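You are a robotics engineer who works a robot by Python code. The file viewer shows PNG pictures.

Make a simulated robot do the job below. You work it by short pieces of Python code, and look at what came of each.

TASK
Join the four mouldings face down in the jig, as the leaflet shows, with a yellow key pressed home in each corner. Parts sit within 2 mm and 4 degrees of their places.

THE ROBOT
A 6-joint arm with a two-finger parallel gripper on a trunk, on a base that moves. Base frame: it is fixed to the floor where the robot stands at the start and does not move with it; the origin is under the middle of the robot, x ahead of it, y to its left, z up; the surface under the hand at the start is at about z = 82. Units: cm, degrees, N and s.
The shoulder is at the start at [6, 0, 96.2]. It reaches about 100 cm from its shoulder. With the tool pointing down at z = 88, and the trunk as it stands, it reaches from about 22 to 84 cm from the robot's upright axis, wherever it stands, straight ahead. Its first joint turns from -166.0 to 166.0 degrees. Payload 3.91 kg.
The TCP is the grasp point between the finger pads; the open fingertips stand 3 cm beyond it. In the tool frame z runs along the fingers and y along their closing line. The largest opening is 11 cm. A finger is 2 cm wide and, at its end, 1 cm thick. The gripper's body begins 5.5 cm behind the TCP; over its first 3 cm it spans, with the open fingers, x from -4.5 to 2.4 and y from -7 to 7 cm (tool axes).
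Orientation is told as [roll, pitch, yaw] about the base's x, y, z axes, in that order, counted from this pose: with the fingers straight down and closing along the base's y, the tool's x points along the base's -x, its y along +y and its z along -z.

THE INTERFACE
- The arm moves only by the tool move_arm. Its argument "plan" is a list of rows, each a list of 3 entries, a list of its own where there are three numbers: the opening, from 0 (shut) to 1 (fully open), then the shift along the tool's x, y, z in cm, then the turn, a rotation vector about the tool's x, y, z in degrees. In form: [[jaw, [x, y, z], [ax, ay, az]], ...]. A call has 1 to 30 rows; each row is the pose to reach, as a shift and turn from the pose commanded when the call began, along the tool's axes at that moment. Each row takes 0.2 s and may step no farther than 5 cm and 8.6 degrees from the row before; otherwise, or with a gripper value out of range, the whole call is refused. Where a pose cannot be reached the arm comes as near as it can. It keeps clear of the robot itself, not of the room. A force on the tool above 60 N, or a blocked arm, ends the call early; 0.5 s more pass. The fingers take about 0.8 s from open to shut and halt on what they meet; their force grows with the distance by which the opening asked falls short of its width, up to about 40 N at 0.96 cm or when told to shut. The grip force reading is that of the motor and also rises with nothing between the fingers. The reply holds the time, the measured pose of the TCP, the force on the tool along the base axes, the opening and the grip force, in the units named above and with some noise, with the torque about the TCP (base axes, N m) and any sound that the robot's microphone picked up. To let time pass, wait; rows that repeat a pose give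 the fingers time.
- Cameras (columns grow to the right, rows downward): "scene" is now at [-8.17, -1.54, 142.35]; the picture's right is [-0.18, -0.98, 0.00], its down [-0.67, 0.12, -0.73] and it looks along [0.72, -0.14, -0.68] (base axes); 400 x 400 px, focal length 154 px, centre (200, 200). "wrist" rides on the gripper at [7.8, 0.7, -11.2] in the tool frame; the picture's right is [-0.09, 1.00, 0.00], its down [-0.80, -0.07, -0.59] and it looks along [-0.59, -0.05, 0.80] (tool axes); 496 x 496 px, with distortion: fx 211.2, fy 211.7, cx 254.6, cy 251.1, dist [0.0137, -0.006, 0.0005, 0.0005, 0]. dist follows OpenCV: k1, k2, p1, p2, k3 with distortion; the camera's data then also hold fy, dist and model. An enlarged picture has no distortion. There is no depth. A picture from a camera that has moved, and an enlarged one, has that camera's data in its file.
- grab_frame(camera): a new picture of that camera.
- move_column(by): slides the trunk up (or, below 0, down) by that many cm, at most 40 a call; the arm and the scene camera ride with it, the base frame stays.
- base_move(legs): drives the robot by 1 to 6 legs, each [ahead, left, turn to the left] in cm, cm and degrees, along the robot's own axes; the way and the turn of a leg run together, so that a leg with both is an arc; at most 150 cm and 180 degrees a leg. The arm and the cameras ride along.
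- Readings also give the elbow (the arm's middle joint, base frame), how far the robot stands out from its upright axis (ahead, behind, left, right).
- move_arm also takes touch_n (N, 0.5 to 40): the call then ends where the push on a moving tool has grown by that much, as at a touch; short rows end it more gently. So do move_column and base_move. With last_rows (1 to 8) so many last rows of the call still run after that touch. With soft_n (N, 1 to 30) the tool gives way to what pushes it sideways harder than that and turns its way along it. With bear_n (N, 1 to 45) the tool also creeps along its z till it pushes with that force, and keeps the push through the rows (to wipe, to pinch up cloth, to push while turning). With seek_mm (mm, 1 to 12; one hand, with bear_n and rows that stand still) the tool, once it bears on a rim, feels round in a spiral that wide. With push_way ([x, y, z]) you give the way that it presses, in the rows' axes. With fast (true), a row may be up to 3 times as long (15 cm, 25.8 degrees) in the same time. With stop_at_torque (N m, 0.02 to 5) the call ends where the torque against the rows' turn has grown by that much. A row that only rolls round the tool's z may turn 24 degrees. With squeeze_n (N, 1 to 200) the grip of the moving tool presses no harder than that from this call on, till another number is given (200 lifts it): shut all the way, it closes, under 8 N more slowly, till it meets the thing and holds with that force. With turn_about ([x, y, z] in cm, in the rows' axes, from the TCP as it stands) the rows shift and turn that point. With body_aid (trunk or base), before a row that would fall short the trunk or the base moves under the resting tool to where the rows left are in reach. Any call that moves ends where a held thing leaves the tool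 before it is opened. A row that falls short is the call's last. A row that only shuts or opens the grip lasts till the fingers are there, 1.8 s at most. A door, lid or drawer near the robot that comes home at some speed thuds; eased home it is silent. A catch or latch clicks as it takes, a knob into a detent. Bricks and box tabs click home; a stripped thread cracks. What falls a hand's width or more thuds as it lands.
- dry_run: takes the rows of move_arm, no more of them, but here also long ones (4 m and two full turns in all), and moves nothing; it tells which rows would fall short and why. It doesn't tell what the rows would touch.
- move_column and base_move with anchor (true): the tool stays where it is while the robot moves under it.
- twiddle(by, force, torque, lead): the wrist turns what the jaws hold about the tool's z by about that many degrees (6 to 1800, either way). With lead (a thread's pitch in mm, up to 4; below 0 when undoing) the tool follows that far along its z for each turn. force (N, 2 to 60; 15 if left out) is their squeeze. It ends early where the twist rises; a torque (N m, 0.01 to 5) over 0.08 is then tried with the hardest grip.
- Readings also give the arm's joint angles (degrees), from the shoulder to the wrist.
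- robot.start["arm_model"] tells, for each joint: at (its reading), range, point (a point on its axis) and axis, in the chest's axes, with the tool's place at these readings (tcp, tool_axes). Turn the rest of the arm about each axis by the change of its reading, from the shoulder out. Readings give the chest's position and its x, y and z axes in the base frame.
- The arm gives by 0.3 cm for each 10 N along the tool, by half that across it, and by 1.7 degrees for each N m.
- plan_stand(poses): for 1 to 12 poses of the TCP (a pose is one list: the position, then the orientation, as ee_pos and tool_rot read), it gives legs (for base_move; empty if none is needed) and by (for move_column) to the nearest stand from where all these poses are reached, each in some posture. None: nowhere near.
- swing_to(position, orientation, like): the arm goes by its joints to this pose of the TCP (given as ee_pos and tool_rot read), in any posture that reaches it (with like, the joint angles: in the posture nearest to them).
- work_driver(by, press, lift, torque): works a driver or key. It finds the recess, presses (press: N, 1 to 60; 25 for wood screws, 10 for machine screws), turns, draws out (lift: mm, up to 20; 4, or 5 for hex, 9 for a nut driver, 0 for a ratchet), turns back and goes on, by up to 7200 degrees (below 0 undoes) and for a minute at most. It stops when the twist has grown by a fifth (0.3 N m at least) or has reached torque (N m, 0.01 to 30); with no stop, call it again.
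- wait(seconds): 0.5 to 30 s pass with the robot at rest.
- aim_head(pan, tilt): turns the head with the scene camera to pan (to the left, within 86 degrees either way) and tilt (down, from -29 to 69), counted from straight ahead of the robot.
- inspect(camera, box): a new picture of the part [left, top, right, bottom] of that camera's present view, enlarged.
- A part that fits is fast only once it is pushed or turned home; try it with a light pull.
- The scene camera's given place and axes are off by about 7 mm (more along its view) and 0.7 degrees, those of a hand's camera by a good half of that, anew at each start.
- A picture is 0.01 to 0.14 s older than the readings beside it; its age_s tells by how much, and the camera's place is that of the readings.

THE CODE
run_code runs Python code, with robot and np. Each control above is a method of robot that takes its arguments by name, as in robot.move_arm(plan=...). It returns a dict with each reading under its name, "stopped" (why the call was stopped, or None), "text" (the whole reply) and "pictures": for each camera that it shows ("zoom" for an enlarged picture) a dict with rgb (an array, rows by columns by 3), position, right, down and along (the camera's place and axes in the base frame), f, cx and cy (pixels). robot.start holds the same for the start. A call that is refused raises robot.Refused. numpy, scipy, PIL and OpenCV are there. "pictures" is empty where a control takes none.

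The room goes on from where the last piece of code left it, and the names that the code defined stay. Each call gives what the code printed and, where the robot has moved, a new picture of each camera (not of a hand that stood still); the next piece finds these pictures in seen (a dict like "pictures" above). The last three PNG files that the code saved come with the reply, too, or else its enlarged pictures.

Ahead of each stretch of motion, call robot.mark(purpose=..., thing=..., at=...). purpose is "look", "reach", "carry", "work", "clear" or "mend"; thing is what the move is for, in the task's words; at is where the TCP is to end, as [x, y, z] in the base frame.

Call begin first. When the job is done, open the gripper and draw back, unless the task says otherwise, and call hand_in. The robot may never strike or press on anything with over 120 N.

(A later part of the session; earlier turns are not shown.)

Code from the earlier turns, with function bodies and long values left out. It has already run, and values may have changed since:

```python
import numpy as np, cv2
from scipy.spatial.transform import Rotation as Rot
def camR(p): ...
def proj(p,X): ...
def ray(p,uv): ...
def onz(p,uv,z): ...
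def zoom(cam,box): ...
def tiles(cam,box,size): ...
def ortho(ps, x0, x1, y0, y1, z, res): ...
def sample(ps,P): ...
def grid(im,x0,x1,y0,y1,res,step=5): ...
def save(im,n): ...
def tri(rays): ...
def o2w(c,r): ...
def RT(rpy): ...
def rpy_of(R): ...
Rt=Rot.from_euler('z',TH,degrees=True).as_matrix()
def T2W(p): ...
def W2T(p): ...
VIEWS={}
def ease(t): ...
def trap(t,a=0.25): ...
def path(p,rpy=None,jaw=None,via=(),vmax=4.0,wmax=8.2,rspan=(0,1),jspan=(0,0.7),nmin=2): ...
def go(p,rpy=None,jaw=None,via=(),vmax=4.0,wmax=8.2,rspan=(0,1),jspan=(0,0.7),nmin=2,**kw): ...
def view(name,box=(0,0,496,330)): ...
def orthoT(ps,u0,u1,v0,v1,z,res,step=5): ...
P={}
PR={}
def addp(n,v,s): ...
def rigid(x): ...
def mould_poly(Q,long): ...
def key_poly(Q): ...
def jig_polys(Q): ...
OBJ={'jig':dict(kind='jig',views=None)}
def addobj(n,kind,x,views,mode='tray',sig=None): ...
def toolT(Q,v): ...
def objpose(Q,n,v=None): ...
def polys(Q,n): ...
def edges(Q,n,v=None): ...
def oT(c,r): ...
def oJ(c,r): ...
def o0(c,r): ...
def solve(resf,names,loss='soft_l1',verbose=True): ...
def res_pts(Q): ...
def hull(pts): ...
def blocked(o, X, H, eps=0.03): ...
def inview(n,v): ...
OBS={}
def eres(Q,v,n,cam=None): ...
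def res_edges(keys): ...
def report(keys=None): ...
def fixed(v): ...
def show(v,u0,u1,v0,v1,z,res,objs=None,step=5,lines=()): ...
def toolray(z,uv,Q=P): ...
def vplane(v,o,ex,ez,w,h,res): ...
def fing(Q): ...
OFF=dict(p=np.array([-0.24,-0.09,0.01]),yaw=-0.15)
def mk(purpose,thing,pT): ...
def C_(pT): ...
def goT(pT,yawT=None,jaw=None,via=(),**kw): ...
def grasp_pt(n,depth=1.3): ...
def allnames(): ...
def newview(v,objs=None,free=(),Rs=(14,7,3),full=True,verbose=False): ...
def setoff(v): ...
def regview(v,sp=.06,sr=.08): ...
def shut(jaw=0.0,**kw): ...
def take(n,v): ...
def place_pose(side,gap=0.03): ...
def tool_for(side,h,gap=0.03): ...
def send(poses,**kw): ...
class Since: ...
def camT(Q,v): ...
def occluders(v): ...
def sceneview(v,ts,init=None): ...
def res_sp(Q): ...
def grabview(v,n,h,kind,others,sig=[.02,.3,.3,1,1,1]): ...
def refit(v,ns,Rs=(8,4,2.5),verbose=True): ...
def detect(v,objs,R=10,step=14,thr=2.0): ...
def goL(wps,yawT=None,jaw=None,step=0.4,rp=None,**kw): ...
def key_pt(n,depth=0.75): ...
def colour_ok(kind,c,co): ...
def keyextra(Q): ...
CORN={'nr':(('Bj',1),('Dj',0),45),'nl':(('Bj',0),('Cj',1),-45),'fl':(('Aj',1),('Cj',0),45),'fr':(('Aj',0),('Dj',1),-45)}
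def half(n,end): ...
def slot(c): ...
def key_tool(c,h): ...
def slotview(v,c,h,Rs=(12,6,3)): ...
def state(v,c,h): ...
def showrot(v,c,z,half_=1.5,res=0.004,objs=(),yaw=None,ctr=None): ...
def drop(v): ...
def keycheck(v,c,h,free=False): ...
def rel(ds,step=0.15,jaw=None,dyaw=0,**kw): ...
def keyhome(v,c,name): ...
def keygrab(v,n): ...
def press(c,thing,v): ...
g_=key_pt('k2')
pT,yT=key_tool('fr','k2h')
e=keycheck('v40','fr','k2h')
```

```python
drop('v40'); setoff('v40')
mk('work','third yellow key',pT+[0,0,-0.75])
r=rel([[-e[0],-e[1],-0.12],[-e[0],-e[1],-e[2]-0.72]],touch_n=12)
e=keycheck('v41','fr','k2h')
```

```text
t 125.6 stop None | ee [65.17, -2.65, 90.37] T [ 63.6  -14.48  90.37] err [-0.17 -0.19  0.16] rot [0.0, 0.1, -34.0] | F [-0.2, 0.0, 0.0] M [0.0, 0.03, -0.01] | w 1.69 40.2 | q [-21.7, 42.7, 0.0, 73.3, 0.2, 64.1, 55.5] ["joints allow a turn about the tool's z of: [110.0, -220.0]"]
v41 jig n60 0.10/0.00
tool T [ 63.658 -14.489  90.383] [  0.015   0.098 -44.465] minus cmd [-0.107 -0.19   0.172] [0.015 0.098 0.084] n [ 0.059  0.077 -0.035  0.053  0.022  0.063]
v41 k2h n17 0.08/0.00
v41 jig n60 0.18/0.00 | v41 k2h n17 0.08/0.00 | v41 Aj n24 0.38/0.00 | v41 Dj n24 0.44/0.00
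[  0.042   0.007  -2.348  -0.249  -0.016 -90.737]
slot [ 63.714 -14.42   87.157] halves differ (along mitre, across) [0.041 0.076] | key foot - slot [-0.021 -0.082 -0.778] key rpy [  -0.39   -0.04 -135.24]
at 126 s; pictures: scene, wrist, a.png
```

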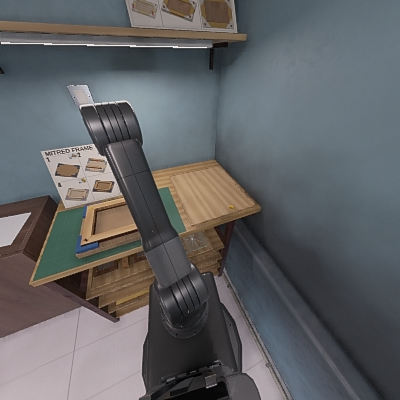

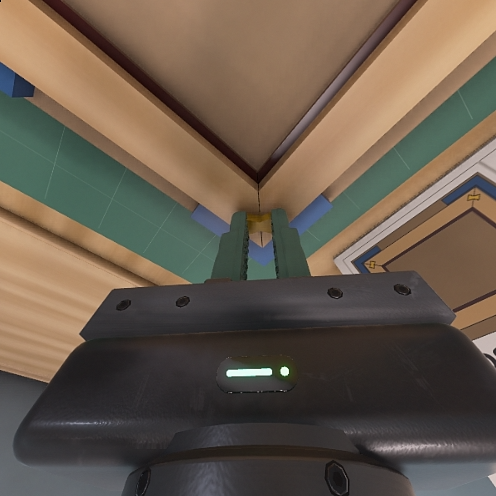

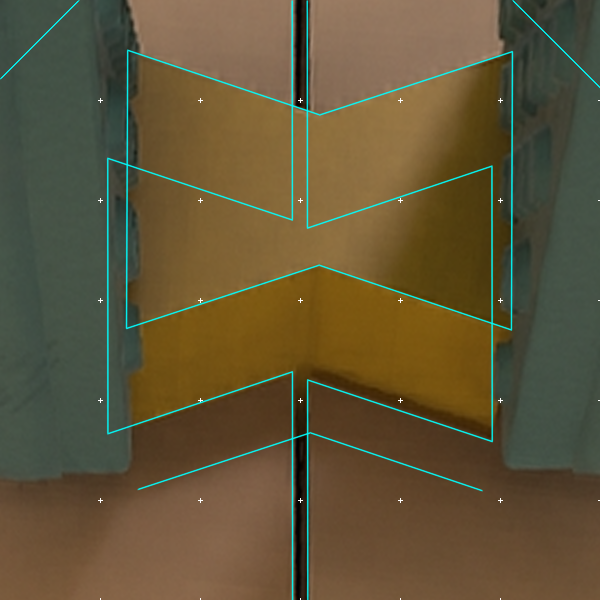

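```python
drop('v41'); OBJ['k2h']['views']=Since(38,41)
shut(0.23)
newview('v42',objs=['jig'],full=False,Rs=(22,10,4))
save(showrot('v42','fr',P['zj'][0],half_=2,res=.008,objs=[]),'a.png')
```

```text
t 126.7 stop None | ee [65.14, -2.66, 90.45] T [ 63.56 -14.49  90.45] err [-0.2  -0.2   0.24] rot [0.0, 0.1, -34.0] | F [0.5, -0.1, -0.1] M [0.05, 0.03, 0.0] | w 2.56 0.0 | q [-21.8, 42.8, 0.0, 73.0, 0.1, 64.3, 55.6] ['mean force: [0.2, 0.35, -0.06]', "joints allow a turn about the tool's z of: [110.0, -220.0]"]
v42 jig n59 0.10/0.00
tool T [ 63.744 -14.46   90.356] [  0.005   0.095 -44.448] minus cmd [-0.028 -0.146  0.145] [0.005 0.095 0.102] n [ 0.12  -0.074 -0.052  0.03   0.019  0.019]
at 127 s; pictures: scene, wrist, a.png
```

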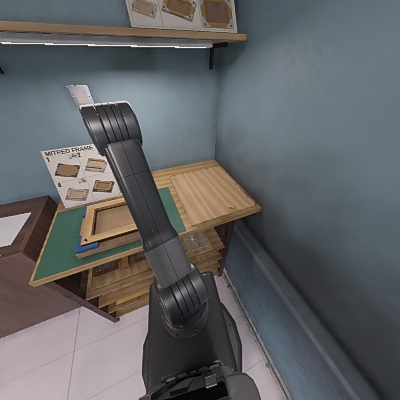

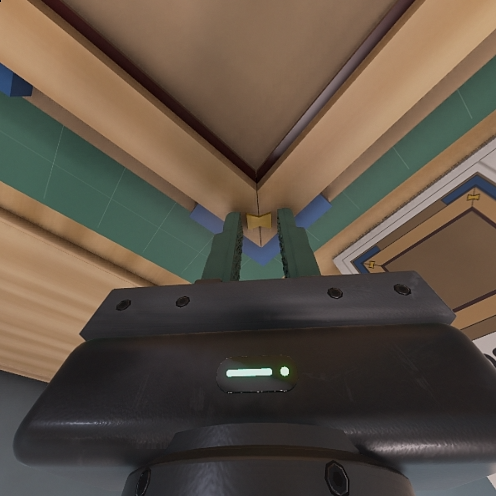

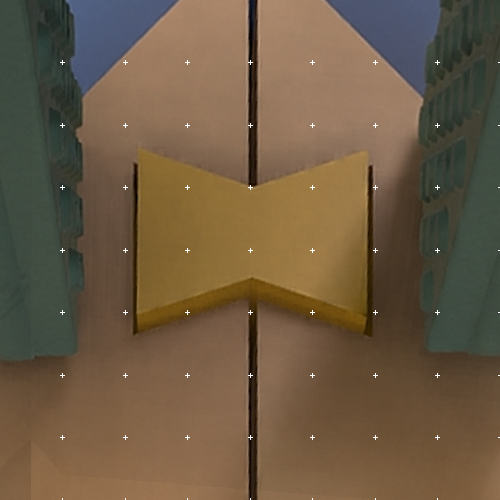

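```python
r=press('fr','third yellow key','v42')
if 'snap' in r['text']:
    s,_,_=slot('fr')
    mk('clear','third yellow key',s+[0,0,6.5])
    goT(s+[-0.1,-0.2,6.5],None,0.29,via=[s+[0,0,5]],vmax=1.8,jspan=(.5,1))
    keyhome('v43','fr','k2j')
```

```text
t 128.1 stop None | ee [65.23, -2.69, 91.04] T [ 63.65 -14.53  91.04] err [-0.07 -0.27  0.18] rot [-0.1, 0.1, -34.0] | F [-0.4, -0.3, 0.8] M [0.0, -0.01, -0.02] | w 0.01 30.4 | q [-21.8, 42.2, 0.0, 72.9, 0.1, 65.0, 55.6] ["joints allow a turn about the tool's z of: [110.0, -220.0]"]
t 131.2 stop None | ee [65.22, -2.59, 90.26] T [ 63.66 -14.43  90.26] err [-0.08 -0.17  1.4 ] rot [0.3, 0.0, -33.9] | F [-0.9, 0.6, 28.4] M [0.01, 0.06, -0.04] | w 0.01 31.1 | q [-21.8, 42.9, 0.0, 73.2, 0.1, 63.6, 55.6] ["joints allow a turn about the tool's z of: [110.0, -220.0]", 'heard: snap']
t 132.4 stop None | ee [65.13, -2.91, 93.83] T [ 63.51 -14.73  93.83] err [-0.11 -0.27  0.32] rot [0.0, 0.3, -34.0] | F [-0.6, -0.6, 0.8] M [-0.02, -0.01, 0.03] | w 3.2 0.0 | q [-21.6, 40.2, 0.0, 71.4, 0.1, 68.6, 55.4] ["joints allow a turn about the tool's z of: [110.0, -220.0]"]
v43 jig n80 0.07/0.00
tool T [ 63.521 -14.694  93.738] [ -0.045   0.141 -44.436] minus cmd [-0.106 -0.236  0.226] [-0.045  0.141  0.114] n [-0.051  0.021 -0.115  0.02   0.045  0.035]
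k2j [  63.719  -14.436   87.268    0.043    0.027 -135.422] +- [0.025 0.026 0.083 0.804 0.947 0.457]
v43 k2j n20 0.05/0.00
at 132 s; pictures: scene, wrist, a.png
```

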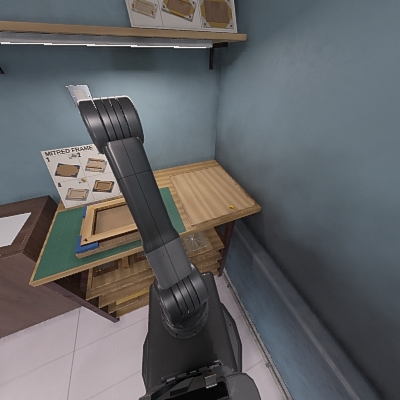

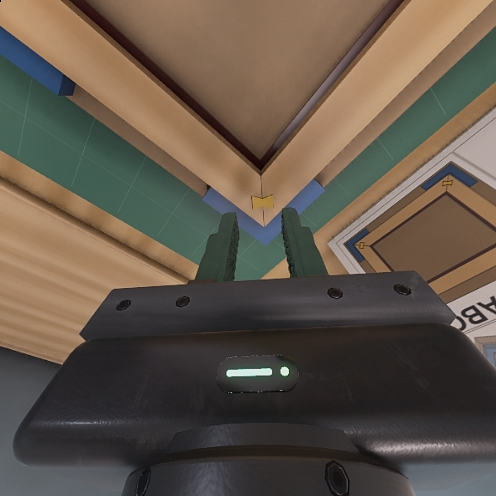

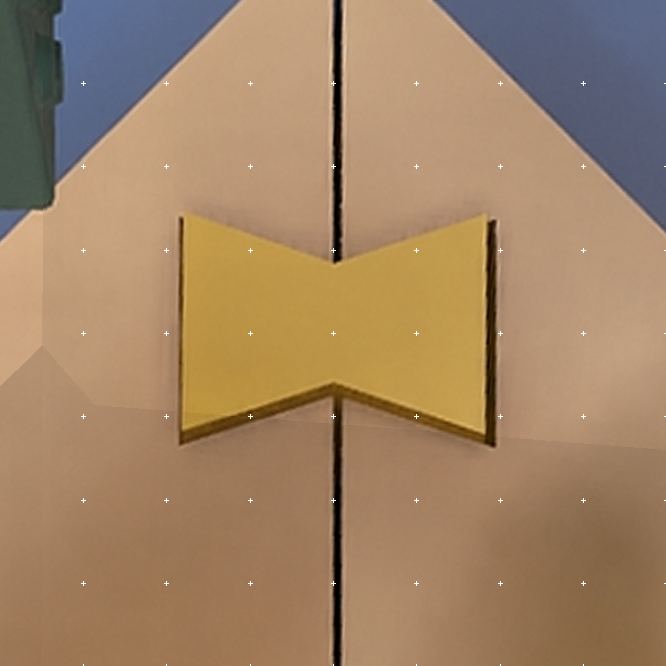

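```python
ims=[]
for v,c,n in [('v29','nr','k1j'),('v36','fl','k4j'),('v43','fr','k2j')]:
    R,p=camT(P,v); k=P[n][:3]; y=CORN[c][2]; d=Rot.from_euler('z',-y,degrees=True).apply(k-p); print(v,(d[:2]/-d[2]).round(3))
    ctr=p+(k-p)*((P['zj'][0]-p[2])/(k[2]-p[2]))
    ims.append(showrot(v,c,P['zj'][0],half_=1.1,res=.005,ctr=ctr))
save(np.hstack(ims),'a.png')
# side views of a key on the tray and of the slot depth
R_,t_=objpose(P,'D'); tip=edges(P,'D')[0,0]; e_=R_@np.array([1,-1,0])
save(np.clip(np.hstack([vplane(v,tip-e_*.5+[0,0,.5],e_,[0,0,1],5,3.5,0.009) for v in('v15','v14')])*1.3,0,255).astype(np.uint8),'b.png')
save(zoom('scene',[135,208,165,238])['rgb'],'c.png')
```

```text
v29 [ 0.433 -0.021]
v36 [ 0.447 -0.014]
v43 [ 0.431 -0.005]
at 132 s; pictures: a.png, b.png, c.png
```

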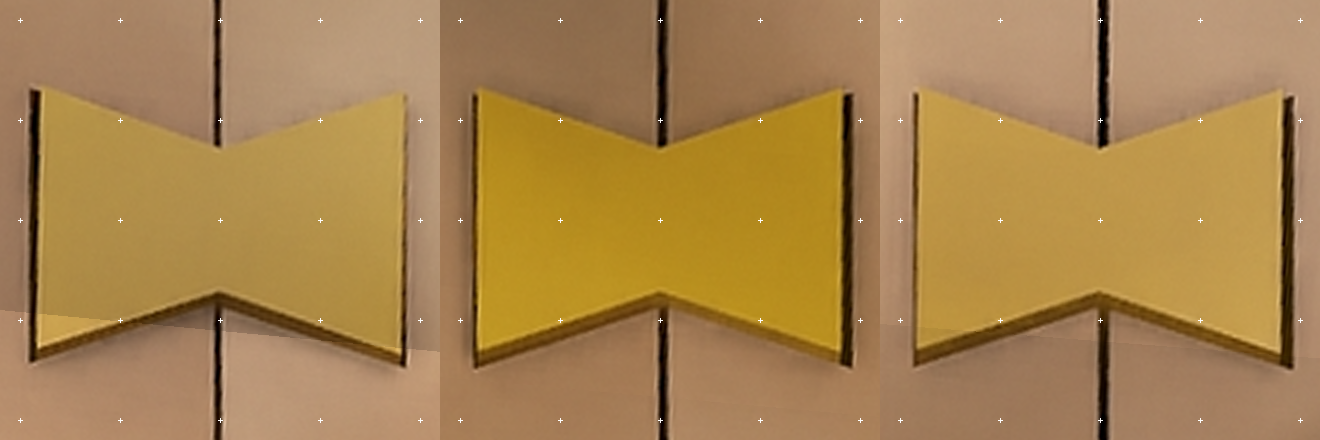

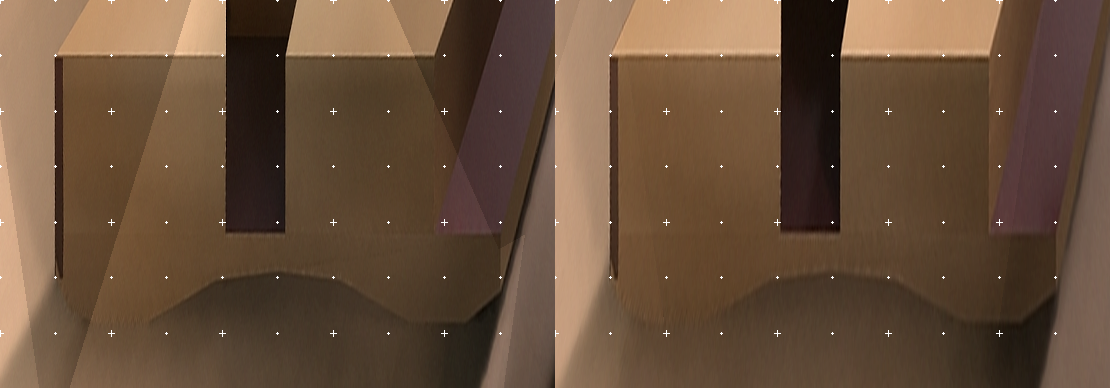

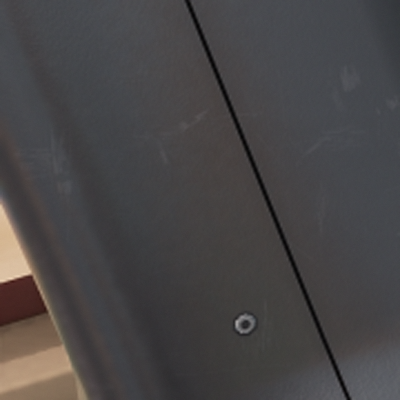

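```python
g_=key_pt('k3')
OFF['p']=np.array([-0.14,-0.12,0.22]); OFF['yaw']=0.05
mk('reach','fourth yellow key',g_)
goT(g_+[0,0,2],P['k3'][2]-90,0.29,via=[s+[-2,-4,9.5],g_+[2,3,10]],vmax=4.2,rspan=(.05,.9))
newview('v44',objs=['k3'],full=False); print(g_,P['k3'])
save(show('v44',36,44,-60,-52,P['zs'][1],0.016,objs=['k3'],step=1),'a.png')
```

```text
t 136.6 stop None | ee [49.73, -47.77, 88.6] T [ 40.19 -56.03  88.6 ] err [-0.15 -0.18  0.26] rot [-0.3, 0.1, -43.8] | F [-0.5, -0.3, 0.6] M [0.01, -0.03, -0.03] | w 3.2 0.0 | q [30.4, 37.0, 0.0, 87.4, -0.3, 55.7, 13.5] ["joints allow a turn about the tool's z of: [160.0, -180.0]"]
v44 k3 n24 0.07/0.00
tool T [ 40.187 -56.056  88.567] [ -0.126   0.028 -54.399] minus cmd [-0.15  -0.206  0.223] [-0.126  0.028 -0.007] n [-0.011 -0.017 -0.001 -0.002 -0.001 -0.006]
[ 40.2127146  -55.97308308  86.5637584 ] [ 40.2127146  -55.97308308  35.65796446]
at 137 s; pictures: scene, wrist, a.png
```

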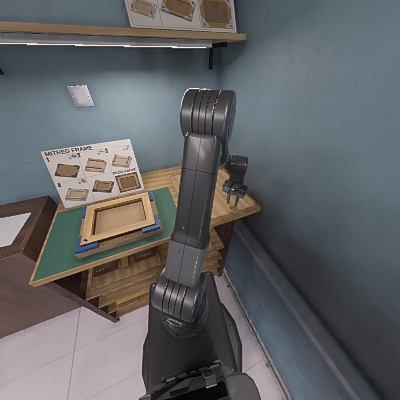

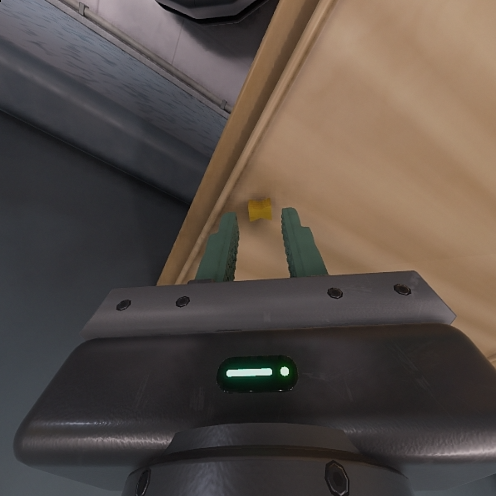

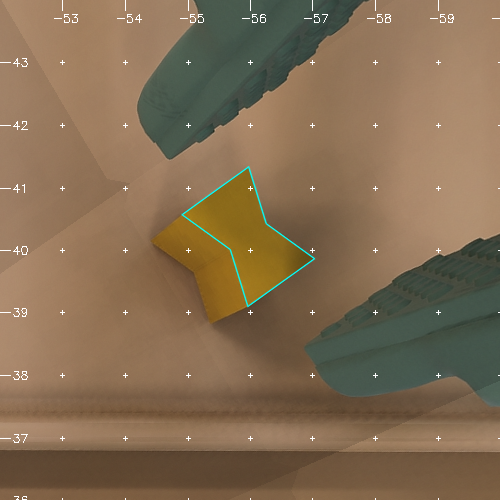

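```python
setoff('v44')
goT(g_,P['k3'][2]-90,0.29,vmax=1.0)
shut(0)
keygrab('v45','k3')
```

```text
t 137.5 stop None | ee [49.82, -47.59, 86.64] T [ 40.31 -55.87  86.64] err [-0.07 -0.09  0.3 ] rot [-0.3, 0.1, -43.8] | F [0.1, -0.3, 0.3] M [0.0, 0.02, 0.0] | w 3.2 0.1 | q [30.3, 38.8, 0.0, 88.3, -0.3, 53.0, 13.7] ["joints allow a turn about the tool's z of: [160.0, -180.0]"]
t 138.3 stop None | ee [49.82, -47.55, 86.68] T [ 40.32 -55.83  86.68] err [-0.07 -0.05  0.34] rot [-0.3, 0.2, -43.8] | F [0.2, 0.0, 0.7] M [-0.02, -0.03, 0.0] | w 1.68 40.1 | q [30.2, 38.8, 0.0, 88.3, -0.3, 53.1, 13.7] ['mean force: [0.25, -0.2, 0.0]', "joints allow a turn about the tool's z of: [160.0, -180.0]"]
k3h [  0.104   0.013  -2.312   0.     -0.033 -90.074] +- [0.034 0.011 0.06  0.301 0.777 0.548]
v45 k3h n22 0.05/0.00
at 138 s; pictures: scene, wrist, a.png
```

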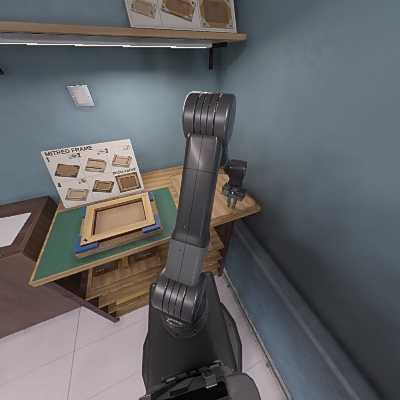

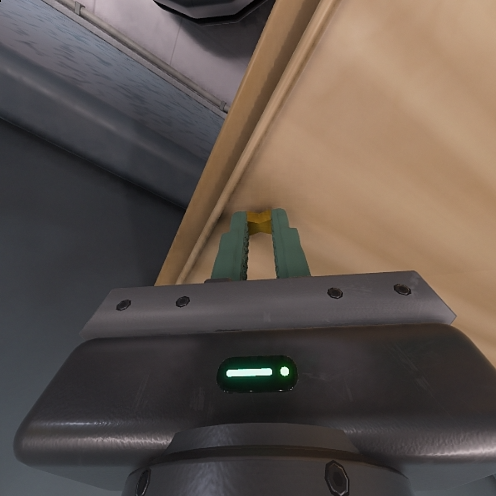

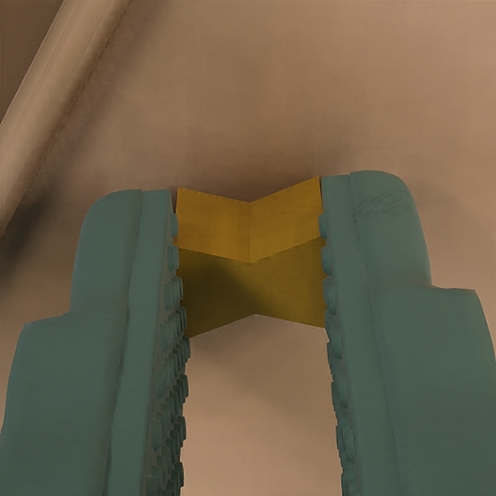

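```python
pT,yT=key_tool('nl','k3h'); print(pT,yT)
OFF['p']=np.array([-0.06,-0.12,0.17]); OFF['yaw']=-0.05
mk('carry','fourth yellow key',pT)
goT(pT+[0,0,2.2],yT,0,via=[g_+[0,0,11],pT+[0,-6,7]],vmax=4.3,rspan=(.15,.85))
slotview('v46','nl','k3h')
save(showrot('v46','nl',P['zj'][0],res=.005,objs=['Bj','Cj','k3h']),'a.png')
```

```text
[43.2081984  12.06510597 91.11967423] -44.948327449248964
t 143.8 stop None | ee [40.32, 19.45, 93.11] T [43.19 11.78 93.11] err [-0.03 -0.41 -0.04] rot [0.0, 0.0, -34.6] | F [-1.1, -0.8, 0.1] M [-0.01, -0.06, -0.01] | w 1.68 40.3 | q [-59.6, 30.4, 0.0, 88.9, -0.1, 60.6, 94.1] ["joints allow a turn about the tool's z of: [70.0, -260.0]"]
v46 jig n88 0.09/0.02
tool T [43.13  11.847 93.254] [  0.086  -0.066 -45.104] minus cmd [-0.097 -0.348  0.105] [ 0.086 -0.066 -0.206] n [-0.052  0.051  0.052  0.025 -0.068  0.061]
['3:1', '4:4', '12:24', '14:24', '15:24', '16:6', '17:5']
v46 k3h n20 0.06/0.00 | v46 Bj n27 0.09/0.00 | v46 Cj n29 0.14/0.00
Bj [41.443 -1.194 -0.049] +- [0.011 0.014 0.054]
Cj [ 53.499  13.656 -89.882] +- [0.009 0.008 0.052]
n_v46 [-0.052  0.051  0.051  0.024 -0.072  0.061] +- [0.006 0.01  0.017 0.077 0.058 0.032]
k3h [  0.108   0.013  -2.306   0.044  -0.089 -90.107] +- [0.035 0.013 0.063 0.304 0.778 0.589]
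slot [43.278 11.919 87.157] halves differ (along mitre, across) [-0.154  0.084] | key foot - slot [-0.057 -0.141  2.14 ] key rpy [   0.11   -0.   -135.21]
at 144 s; pictures: scene, wrist, a.png
```

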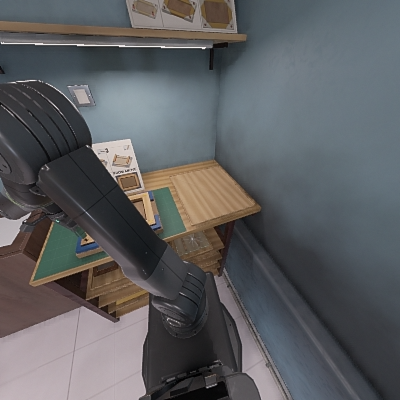

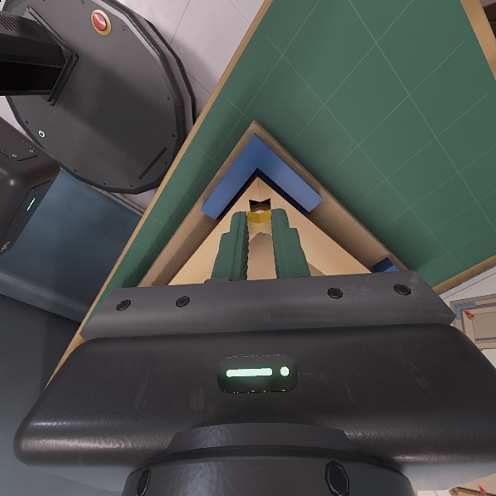

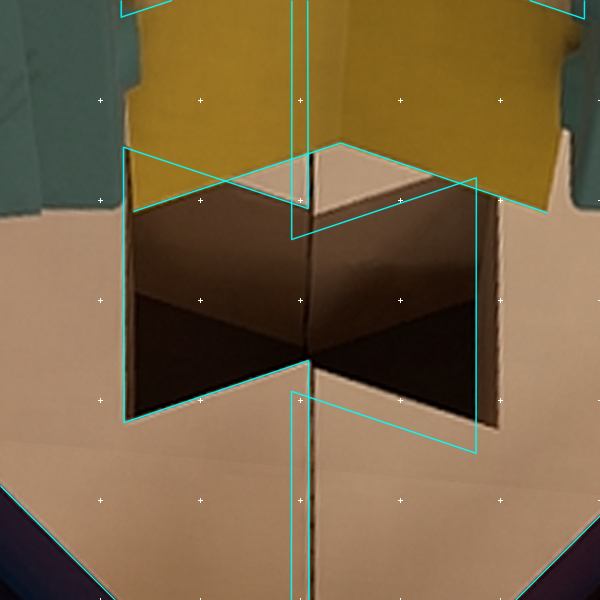

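```python
ei,xs=OBS[('v46','jig')]; print(ei,eres(P,'v46','jig').round(1))
P['Bj'][1]-=0.16; PR['Bj'][0][1]-=0.16
refit('v46',['Bj'],Rs=(6,3)); print(OBS[('v46','Bj')][0])
state('v46','nl','k3h')
save(show('v46',38,49,6,17,P['jig'][2],0.0125,objs=['jig','Bj','Cj'],step=1),'a.png')
save(showrot('v46','nl',P['zj'][0],res=.005,objs=['Bj','Cj','k3h']),'b.png')
```

```text
[ 3  4  4  4  4 12 12 12 12 12 12 12 12 12 12 12 12 12 12 12 12 12 12 12 12 12 12 12 12 14 14 14 14 14 14 14 14 14 14 14 14 14 14 14 14 14 14 14 14 14 14 14 14 15 15 15 15 15 15 15 15 15 15 15 15 15
 15 15 15 15 15 15 15 15 15 15 15 16 16 16 16 16 16 17 17 17 17 17] [ 0.1  0.2  0.3  0.3  0.3 -0.3 -0.3 -0.3 -0.3 -0.2 -0.3 -0.2 -0.3 -0.3 -0.2 -0.3 -0.2 -0.3 -0.2 -0.  -0.1 -0.  -0.  -0.1 -0.  -0.   0.1 -0.  -0.  -0.4 -0.4 -0.4 -0.5 -0.5  0.  -0.1 -0.   0.1 -0.1
 -0.  -0.1 -0.  -0.  -0.  -0.1 -0.1 -0.1 -0.  -0.   0.  -0.1 -0.  -0.1 -0.1 -0.2 -0.2 -0.2 -0.1 -0.1 -0.1 -0.2 -0.1 -0.   0.1  0.  -0.   0.  -0.   0.1  0.1  0.1  0.1  0.1  0.1  0.1 -0.1  3.2  0.
  0.   0.1  0.1  0.  -0.  -0.1 -2.1  1.2 -1.9 -1.8]
Bj [41.442 -1.357 -0.053] +- [0.007 0.008 0.042]
v46 Bj n29 0.11/0.00
[ 1  1  1  2  2 11 11 11 11 11 11 11 11 11 11 11 11 11 11 11 11 11 11 11 11 11 11 11 11]
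slot [43.278 11.838 87.157] halves differ (along mitre, across) [-0.038 -0.032] | key foot - slot [-0.057 -0.059  2.14 ] key rpy [   0.11   -0.   -135.21]
at 144 s; pictures: a.png, b.png
```

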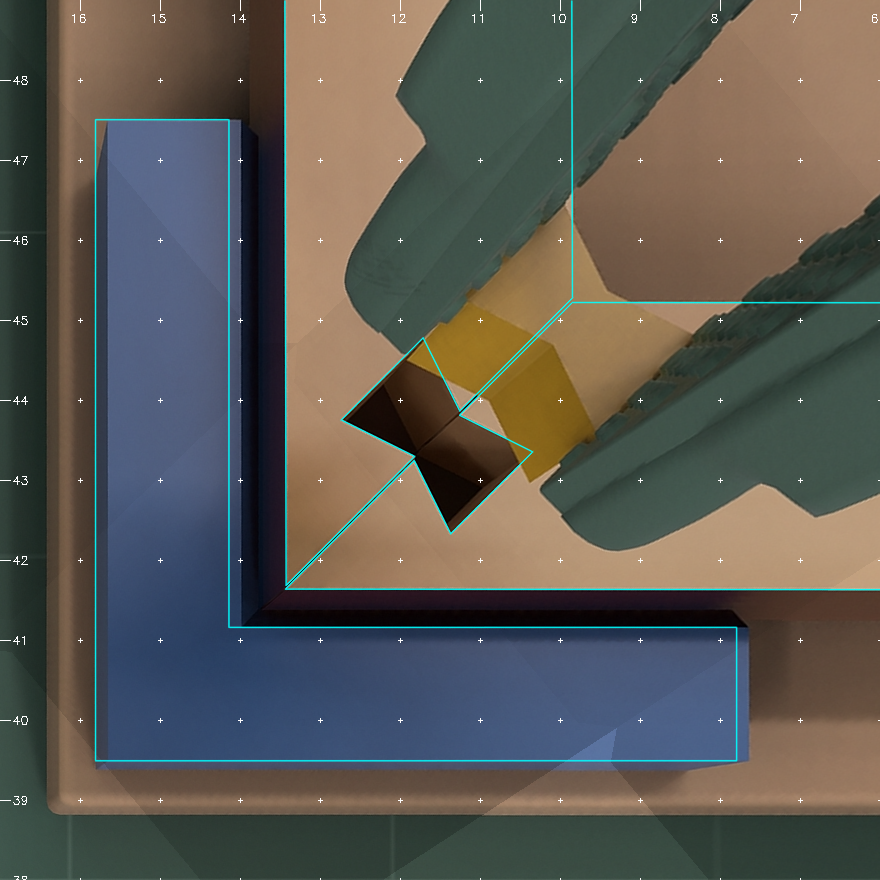

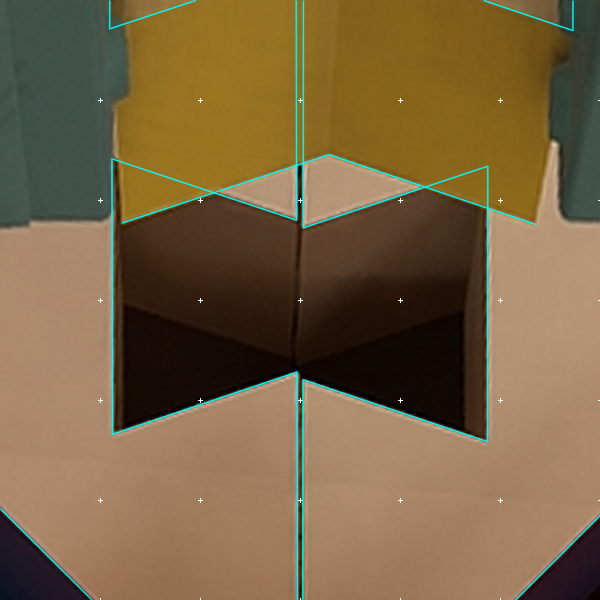

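```python
_newview=newview
def newview(v,objs=None,full=False,Rs=None,**kw):
    if v not in VIEWS: view(v)
    regview(v); best=None
    for du in (0,-.13,.13):
        for dv in (0,-.13,.13):
            P['n_'+v][:]=[du,dv,0,0,0,0]
            for Rr in (7,3):
                detect(v,objs,R=Rr); ks=[(v,n) for n in objs if (v,n) in OBS]
                if ks: solve(res_edges(ks),['n_'+v],verbose=False)
            sc=sum((np.abs(eres(P,*k))<.7).sum() for k in ks)
            if best is None or sc>best[0]: best=(sc,P['n_'+v].copy())
    P['n_'+v][:]=best[1]; detect(v,objs,R=3); report([(v,n) for n in objs])
    R,p=toolT(P,v); c=VIEWS[v]['cmd']
    print('tool T',p.round(3),rpy_of(R).round(3),'minus cmd',(T2W(p)-c['p']).round(3),(rpy_of(Rt@R)-c['rpy']).round(3),'n',P['n_'+v].round(3))
drop('v46')
for n in('Bj','Cj'): P[n][1]+=0.15; PR[n]=(P[n].copy(),np.array([.2,.2,.2]))
slotview('v46','nl','k3h',Rs=(5,3))
b=show('v46',38,49,6,17,P['jig'][2],0.018,objs=['jig','Bj','Cj'],step=1)
drop('v46'); setoff('v46')
pT,yT=key_tool('nl','k3h')
assert abs(slot('nl')[0][1]-11.99)<0.04
goT(pT+[0,0,0.22],yT,0,vmax=0.9)
e=keycheck('v47','nl','k3h'); save(b,'b.png')
```

```text
v46 jig n112 0.06/0.00
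tool T [43.131 11.998 93.252] [  0.096  -0.049 -45.125] minus cmd [-0.124 -0.2    0.102] [ 0.096 -0.049 -0.227] n [-0.051  0.201  0.05   0.044 -0.063  0.04 ]
['3:1', '4:3', '12:24', '13:6', '14:24', '15:24', '16:6', '17:24']
v46 k3h n20 0.06/0.00 | v46 Bj n29 0.12/0.00 | v46 Cj n29 0.17/0.00
Bj [41.436 -1.203 -0.078] +- [0.01  0.009 0.052]
Cj [ 53.499  13.806 -89.894] +- [0.009 0.007 0.05 ]
n_v46 [-0.051  0.201  0.05   0.045 -0.064  0.041] +- [0.006 0.009 0.012 0.071 0.052 0.031]
k3h [  0.108   0.013  -2.306   0.045  -0.089 -90.108] +- [0.035 0.013 0.063 0.304 0.778 0.589]
slot [43.278 11.99  87.157] halves differ (along mitre, across) [-0.038 -0.031] | key foot - slot [-0.056 -0.06   2.138] key rpy [   0.09    0.01 -135.23]
t 144.9 stop None | ee [40.42, 19.69, 91.48] T [43.33 11.99 91.48] err [ 0.02 -0.24  0.25] rot [0.0, -0.2, -34.1] | F [-0.2, 0.4, 0.5] M [0.01, -0.03, 0.03] | w 1.68 40.0 | q [-59.6, 32.2, 0.0, 89.7, -0.1, 58.1, 93.6] ["joints allow a turn about the tool's z of: [70.0, -260.0]"]
v47 jig n109 0.08/0.00
tool T [43.251 12.038 91.405] [ -0.044  -0.086 -44.608] minus cmd [-0.063 -0.211  0.174] [-0.044 -0.086  0.09 ] n [-0.003 -0.022 -0.093 -0.027  0.001  0.037]
v47 k3h n20 0.03/0.00
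v47 jig n109 0.08/0.00 | v47 k3h n20 0.03/0.00 | v47 Bj n24 0.11/0.00 | v47 Cj n24 0.16/0.00
[  0.104   0.015  -2.302  -0.039  -0.077 -90.033]
slot [43.278 11.99  87.157] halves differ (along mitre, across) [-0.038 -0.031] | key foot - slot [ 0.058 -0.022  0.296] key rpy [   0.04   -0.12 -134.65]
at 145 s; pictures: scene, wrist, a.png, b.png
```

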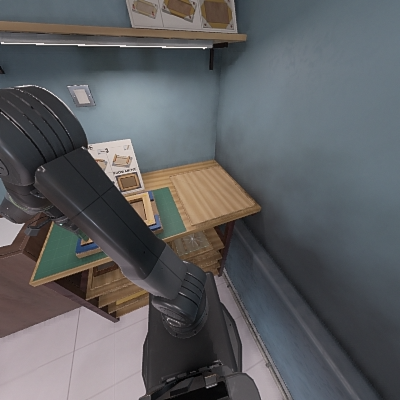

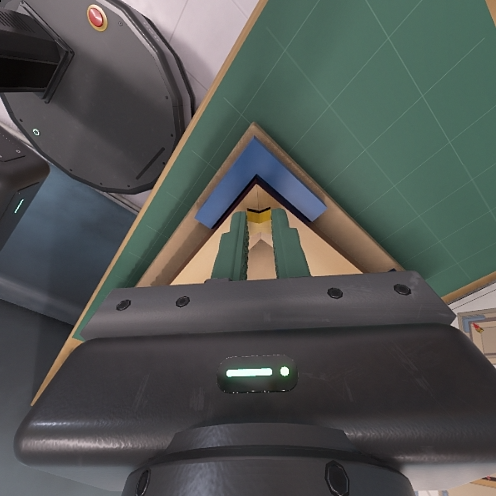

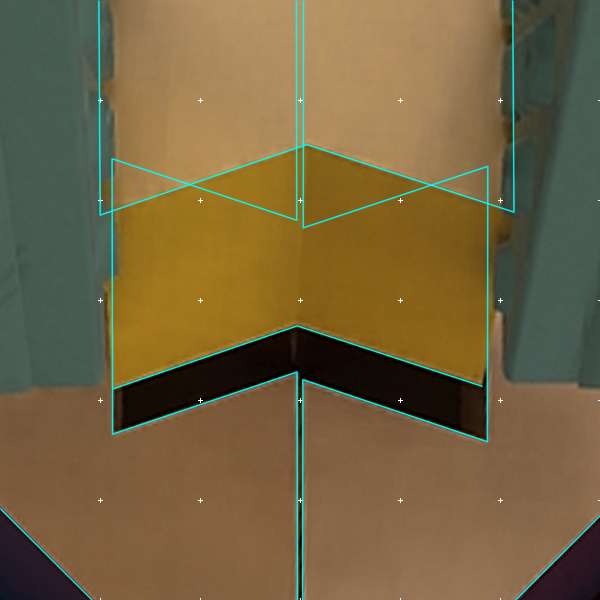

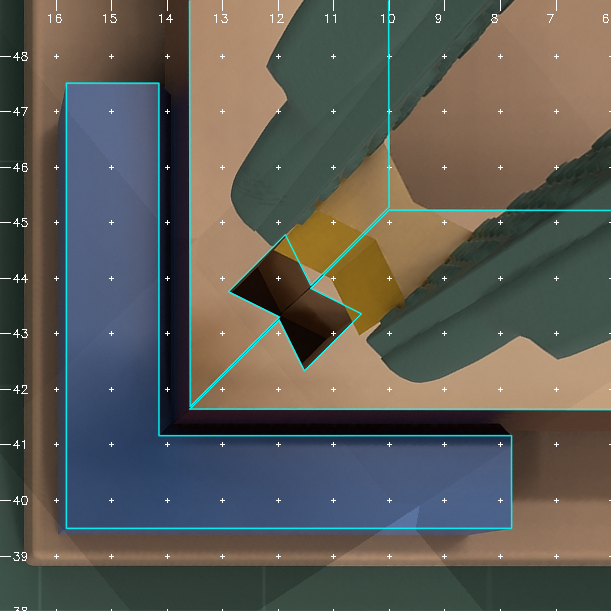

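```python
drop('v47'); setoff('v47')
mk('work','fourth yellow key',pT+[0,0,-0.75])
r=rel([[-e[0]*.7,-e[1],-0.12],[-e[0]*.7,-e[1],-e[2]-0.72]],touch_n=12)
e=keycheck('v48','nl','k3h')
```

```text
t 146.6 stop None | ee [40.19, 19.79, 90.58] T [43.12 12.13 90.58] err [-0.16 -0.15  0.36] rot [0.0, -0.1, -34.1] | F [-0.3, 0.1, -0.7] M [-0.01, 0.03, 0.03] | w 1.68 39.9 | q [-59.7, 33.1, 0.0, 90.1, -0.1, 56.8, 93.7] ["joints allow a turn about the tool's z of: [70.0, -260.0]"]
v48 jig n110 0.13/0.00
tool T [43.234 12.145 90.494] [ -0.049  -0.11  -44.625] minus cmd [-0.056 -0.124  0.279] [-0.049 -0.11   0.074] n [ 0.098  0.039 -0.034 -0.04  -0.005 -0.025]
v48 k3h n14 0.03/0.00
v48 jig n110 0.13/0.00 | v48 k3h n14 0.03/0.00 | v48 Bj n24 0.14/0.00 | v48 Cj n9 1.71/0.33
[  0.111   0.012  -2.313   0.119  -0.138 -90.133]
slot [43.278 11.99  87.157] halves differ (along mitre, across) [-0.038 -0.031] | key foot - slot [ 0.045  0.072 -0.626] key rpy [   0.26   -0.17 -134.8 ]
at 147 s; pictures: scene, wrist, a.png
```

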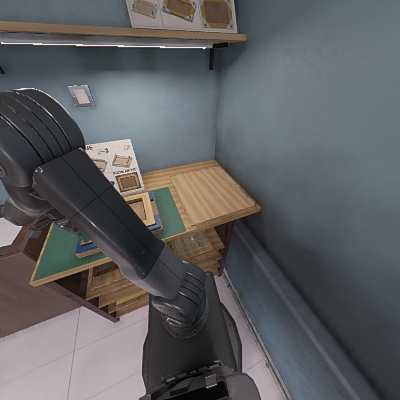

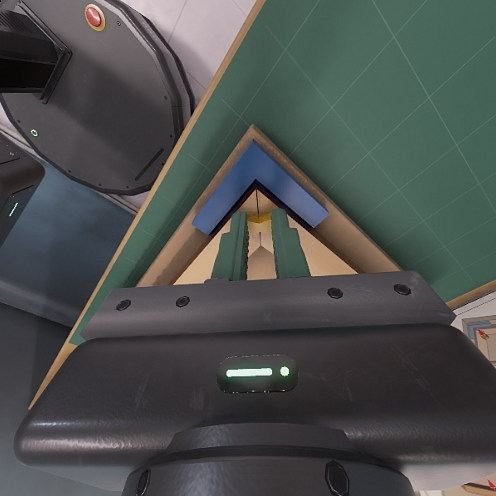

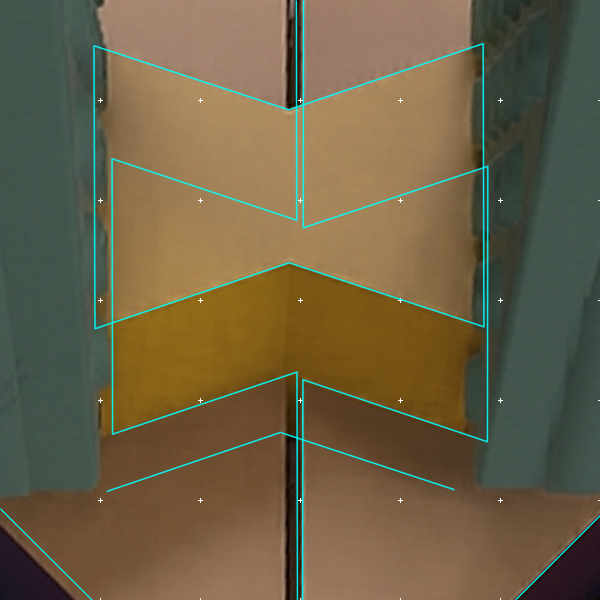

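```python
drop('v48'); OBJ['k3h']['views']=Since(45,48)
shut(0.23)
newview('v49',objs=['jig'])
save(showrot('v49','nl',P['zj'][0],half_=2,res=.008,objs=[]),'a.png')
```

```text
t 147.6 stop None | ee [40.37, 19.8, 90.51] T [43.3  12.11 90.51] err [ 0.02 -0.14  0.29] rot [0.0, -0.2, -34.1] | F [-0.1, 0.1, -0.6] M [0.0, 0.03, -0.02] | w 2.56 0.1 | q [-59.6, 33.2, 0.0, 90.1, -0.1, 56.8, 93.7] ['mean force: [-0.13, -0.21, 0.17]', "joints allow a turn about the tool's z of: [70.0, -260.0]"]
v49 jig n94 0.11/0.00
tool T [43.255 12.131 90.388] [ -0.058  -0.109 -44.616] minus cmd [-0.033 -0.133  0.173] [-0.058 -0.109  0.082] n [-0.033  0.065 -0.058 -0.026  0.007  0.021]
at 148 s; pictures: scene, wrist, a.png
```

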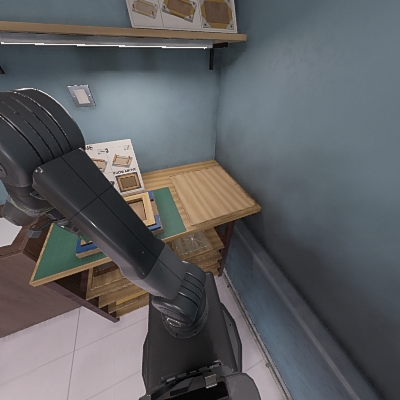

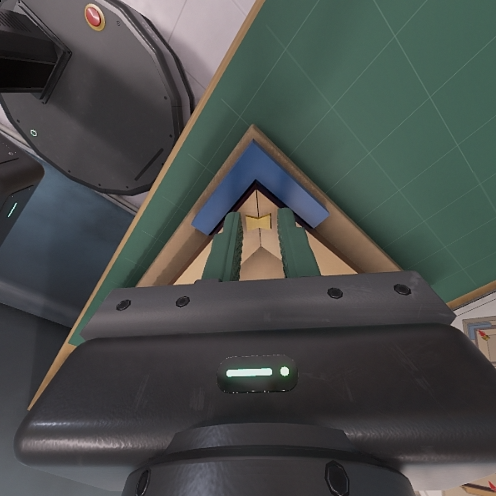

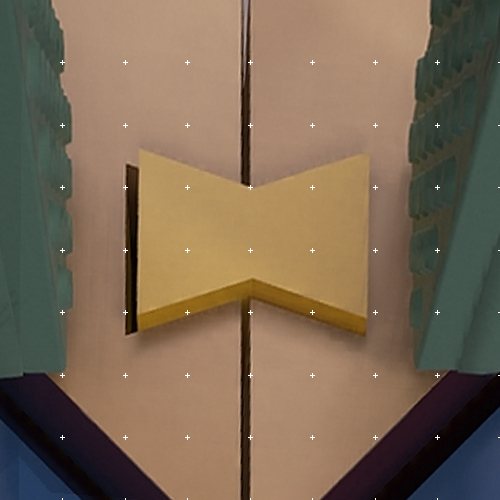

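```python
r=press('nl','fourth yellow key','v49')
if 'snap' in r['text']:
    s,_,_=slot('nl')
    mk('clear','fourth yellow key',s+[0,0,6.5])
    goT(s+[0,-0.1,6.5],None,0.29,via=[s+[0,0,5]],vmax=1.8,jspan=(.5,1))
    keyhome('v50','nl','k3j')
```

```text
t 149.0 stop None | ee [40.39, 19.79, 91.11] T [43.32 12.1  91.11] err [-0.01 -0.02  0.28] rot [-0.1, -0.2, -34.1] | F [1.3, -0.5, 0.7] M [-0.02, -0.02, 0.0] | w 0.02 30.9 | q [-59.6, 32.6, 0.0, 89.7, -0.1, 57.8, 93.7] ["joints allow a turn about the tool's z of: [70.0, -260.0]"]
t 152.0 stop None | ee [40.42, 19.78, 90.27] T [43.35 12.08 90.27] err [ 0.02 -0.03  1.44] rot [0.1, -0.2, -34.0] | F [-0.8, -1.3, 28.8] M [-0.08, 0.06, 0.04] | w 0.02 31.4 | q [-59.5, 33.5, 0.0, 90.2, -0.2, 56.3, 93.6] ["joints allow a turn about the tool's z of: [80.0, -260.0]", 'heard: snap']
t 153.6 stop None | ee [40.31, 19.63, 93.66] T [43.21 11.96 93.66] err [-0.11 -0.08  0.18] rot [0.1, 0.0, -34.1] | F [0.4, 1.0, 0.3] M [0.03, -0.02, 0.01] | w 3.22 0.0 | q [-59.4, 30.0, 0.0, 88.6, 0.0, 61.2, 93.4] ["joints allow a turn about the tool's z of: [70.0, -260.0]"]
v50 jig n114 0.06/0.00
tool T [43.18  11.873 93.744] [  0.151  -0.054 -44.627] minus cmd [-0.127 -0.168  0.259] [ 0.151 -0.054  0.072] n [-0.003 -0.006  0.079  0.032 -0.094  0.048]
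k3j [  43.245   12.054   87.439   -0.254   -0.027 -135.586] +- [0.026 0.027 0.086 0.805 0.95  0.47 ]
v50 k3j n20 0.28/0.00
at 154 s; pictures: scene, wrist, a.png
```

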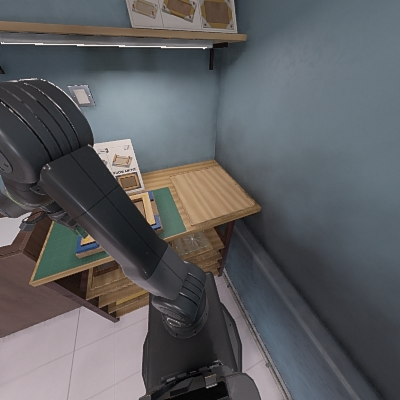

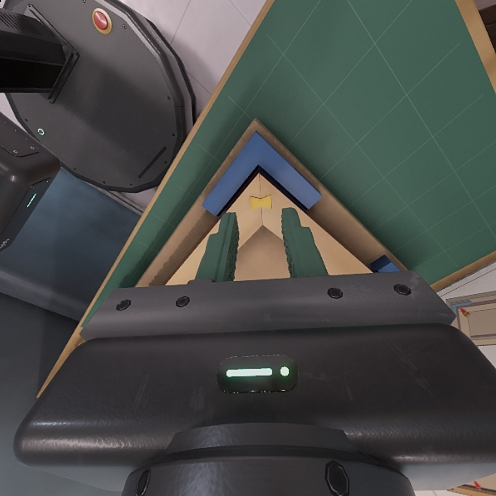

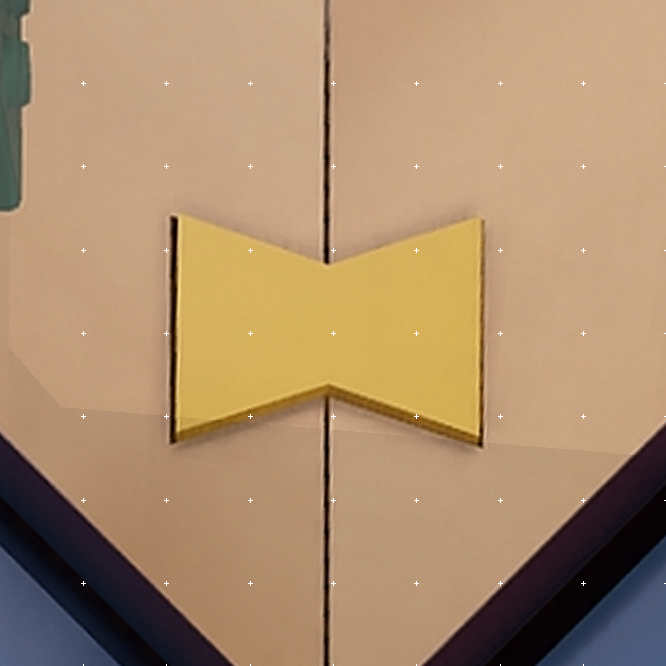

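```python
end=np.array([50,1,112.])
mk('clear','finished frame',end)
goT(end,-15,1.0,via=[s+[0,0,16]],vmax=3.8,rspan=(.1,.95),jspan=(.1,.7))
newview('v51',objs=['jig'])
for n in('Aj','Bj','Cj','Dj'):
    R_,t_=objpose(P,n); addobj(n+'6',OBJ[n]['kind'],np.r_[t_,0,0,P[n][2]],['v51'],'jig',[.2,.2,.2,1,.2,.5]); OBJ[n+'6']['skip']=(0,1,2,3,4,6,7,8,9,10); OBJ[n]['views']=Since(9,50)
for n,c in [('k1j','nr'),('k4j','fl'),('k2j','fr'),('k3j','nl')]:
    s_,y,_=slot(c); addobj(n,'key',[s_[0],s_[1],s_[2]+.11,0,0,y-90],['v51'],'jig',[.1,.1,.03,1,1,2])
refit('v51',['Aj6','Bj6','Cj6','Dj6','k1j','k2j','k3j','k4j'],Rs=(4,2.5))
for sd in('far','near','left','right'): print(sd,place_pose(sd,0.045)[1].round(3))
save(show('v51',36,71,-21,19,P['zj'][0],0.04,objs=[],step=0),'a.png')
save(np.vstack([np.hstack([showrot('v51',c,P['zj'][0],half_=3,res=.015,yaw=0) for c in row]) for row in(('fl','fr'),('nl','nr'))]),'b.png')
```

```text
t 155.9 stop None | ee [49.02, 10.04, 112.02] T [ 50.03   0.94 112.02] err [ 0.01 -0.19  0.19] rot [-0.2, 0.0, -4.7] | F [-1.0, -0.3, 0.3] M [-0.01, 0.01, -0.02] | w 10.99 0.1 | q [-43.8, 20.4, 0.0, 70.8, -0.2, 89.0, 48.4] ["joints allow a turn about the tool's z of: [120.0, -220.0]"]
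v51 jig n199 0.09/0.01
tool T [ 49.941   0.964 111.911] [  0.086   0.196 -15.263] minus cmd [-0.085 -0.18   0.084] [ 0.086  0.196 -0.181] n [-0.073  0.02  -0.077  0.234  0.158 -0.026]
Aj6 [ 65.517  -1.208  87.178   0.047   0.013 179.995] +- [0.064 0.2   0.107 0.545 0.19  0.322]
Bj6 [41.471 -1.204 87.166  0.091 -0.    -0.086] +- [0.003 0.2   0.061 0.456 0.2   0.023]
Cj6 [ 53.498  13.826  87.132  -0.128  -0.004 -89.988] +- [0.2   0.019 0.077 0.612 0.199 0.161]
Dj6 [ 53.475 -16.233  87.191  -0.074   0.011  89.97 ] +- [0.2   0.051 0.1   0.589 0.193 0.304]
k1j [ 43.256 -14.442  87.268   0.003  -0.046 -45.677] +- [0.012 0.019 0.03  0.968 0.885 0.953]
k2j [  63.717  -14.442   87.269   -0.018    0.049 -135.324] +- [0.028 0.027 0.029 0.961 0.982 1.49 ]
k3j [  43.292   12.019   87.267   -0.046   -0.16  -135.488] +- [0.007 0.01  0.03  0.974 0.935 0.53 ]
v51 Aj6 n48 0.07/0.00 | v51 Bj6 n48 0.07/0.00 | v51 Cj6 n48 0.06/0.00 | v51 Dj6 n48 0.05/0.00 | v51 k1j n10 0.05/0.00 | v51 k2j n6 0.07/0.00 | v51 k3j n16 0.10/0.00
far [65.504 -1.205 87.157]
near [41.504 -1.207 87.157]
left [53.503 13.794 87.157]
right [ 53.505 -16.207  87.157]
at 156 s; pictures: scene, wrist, a.png, b.png
```

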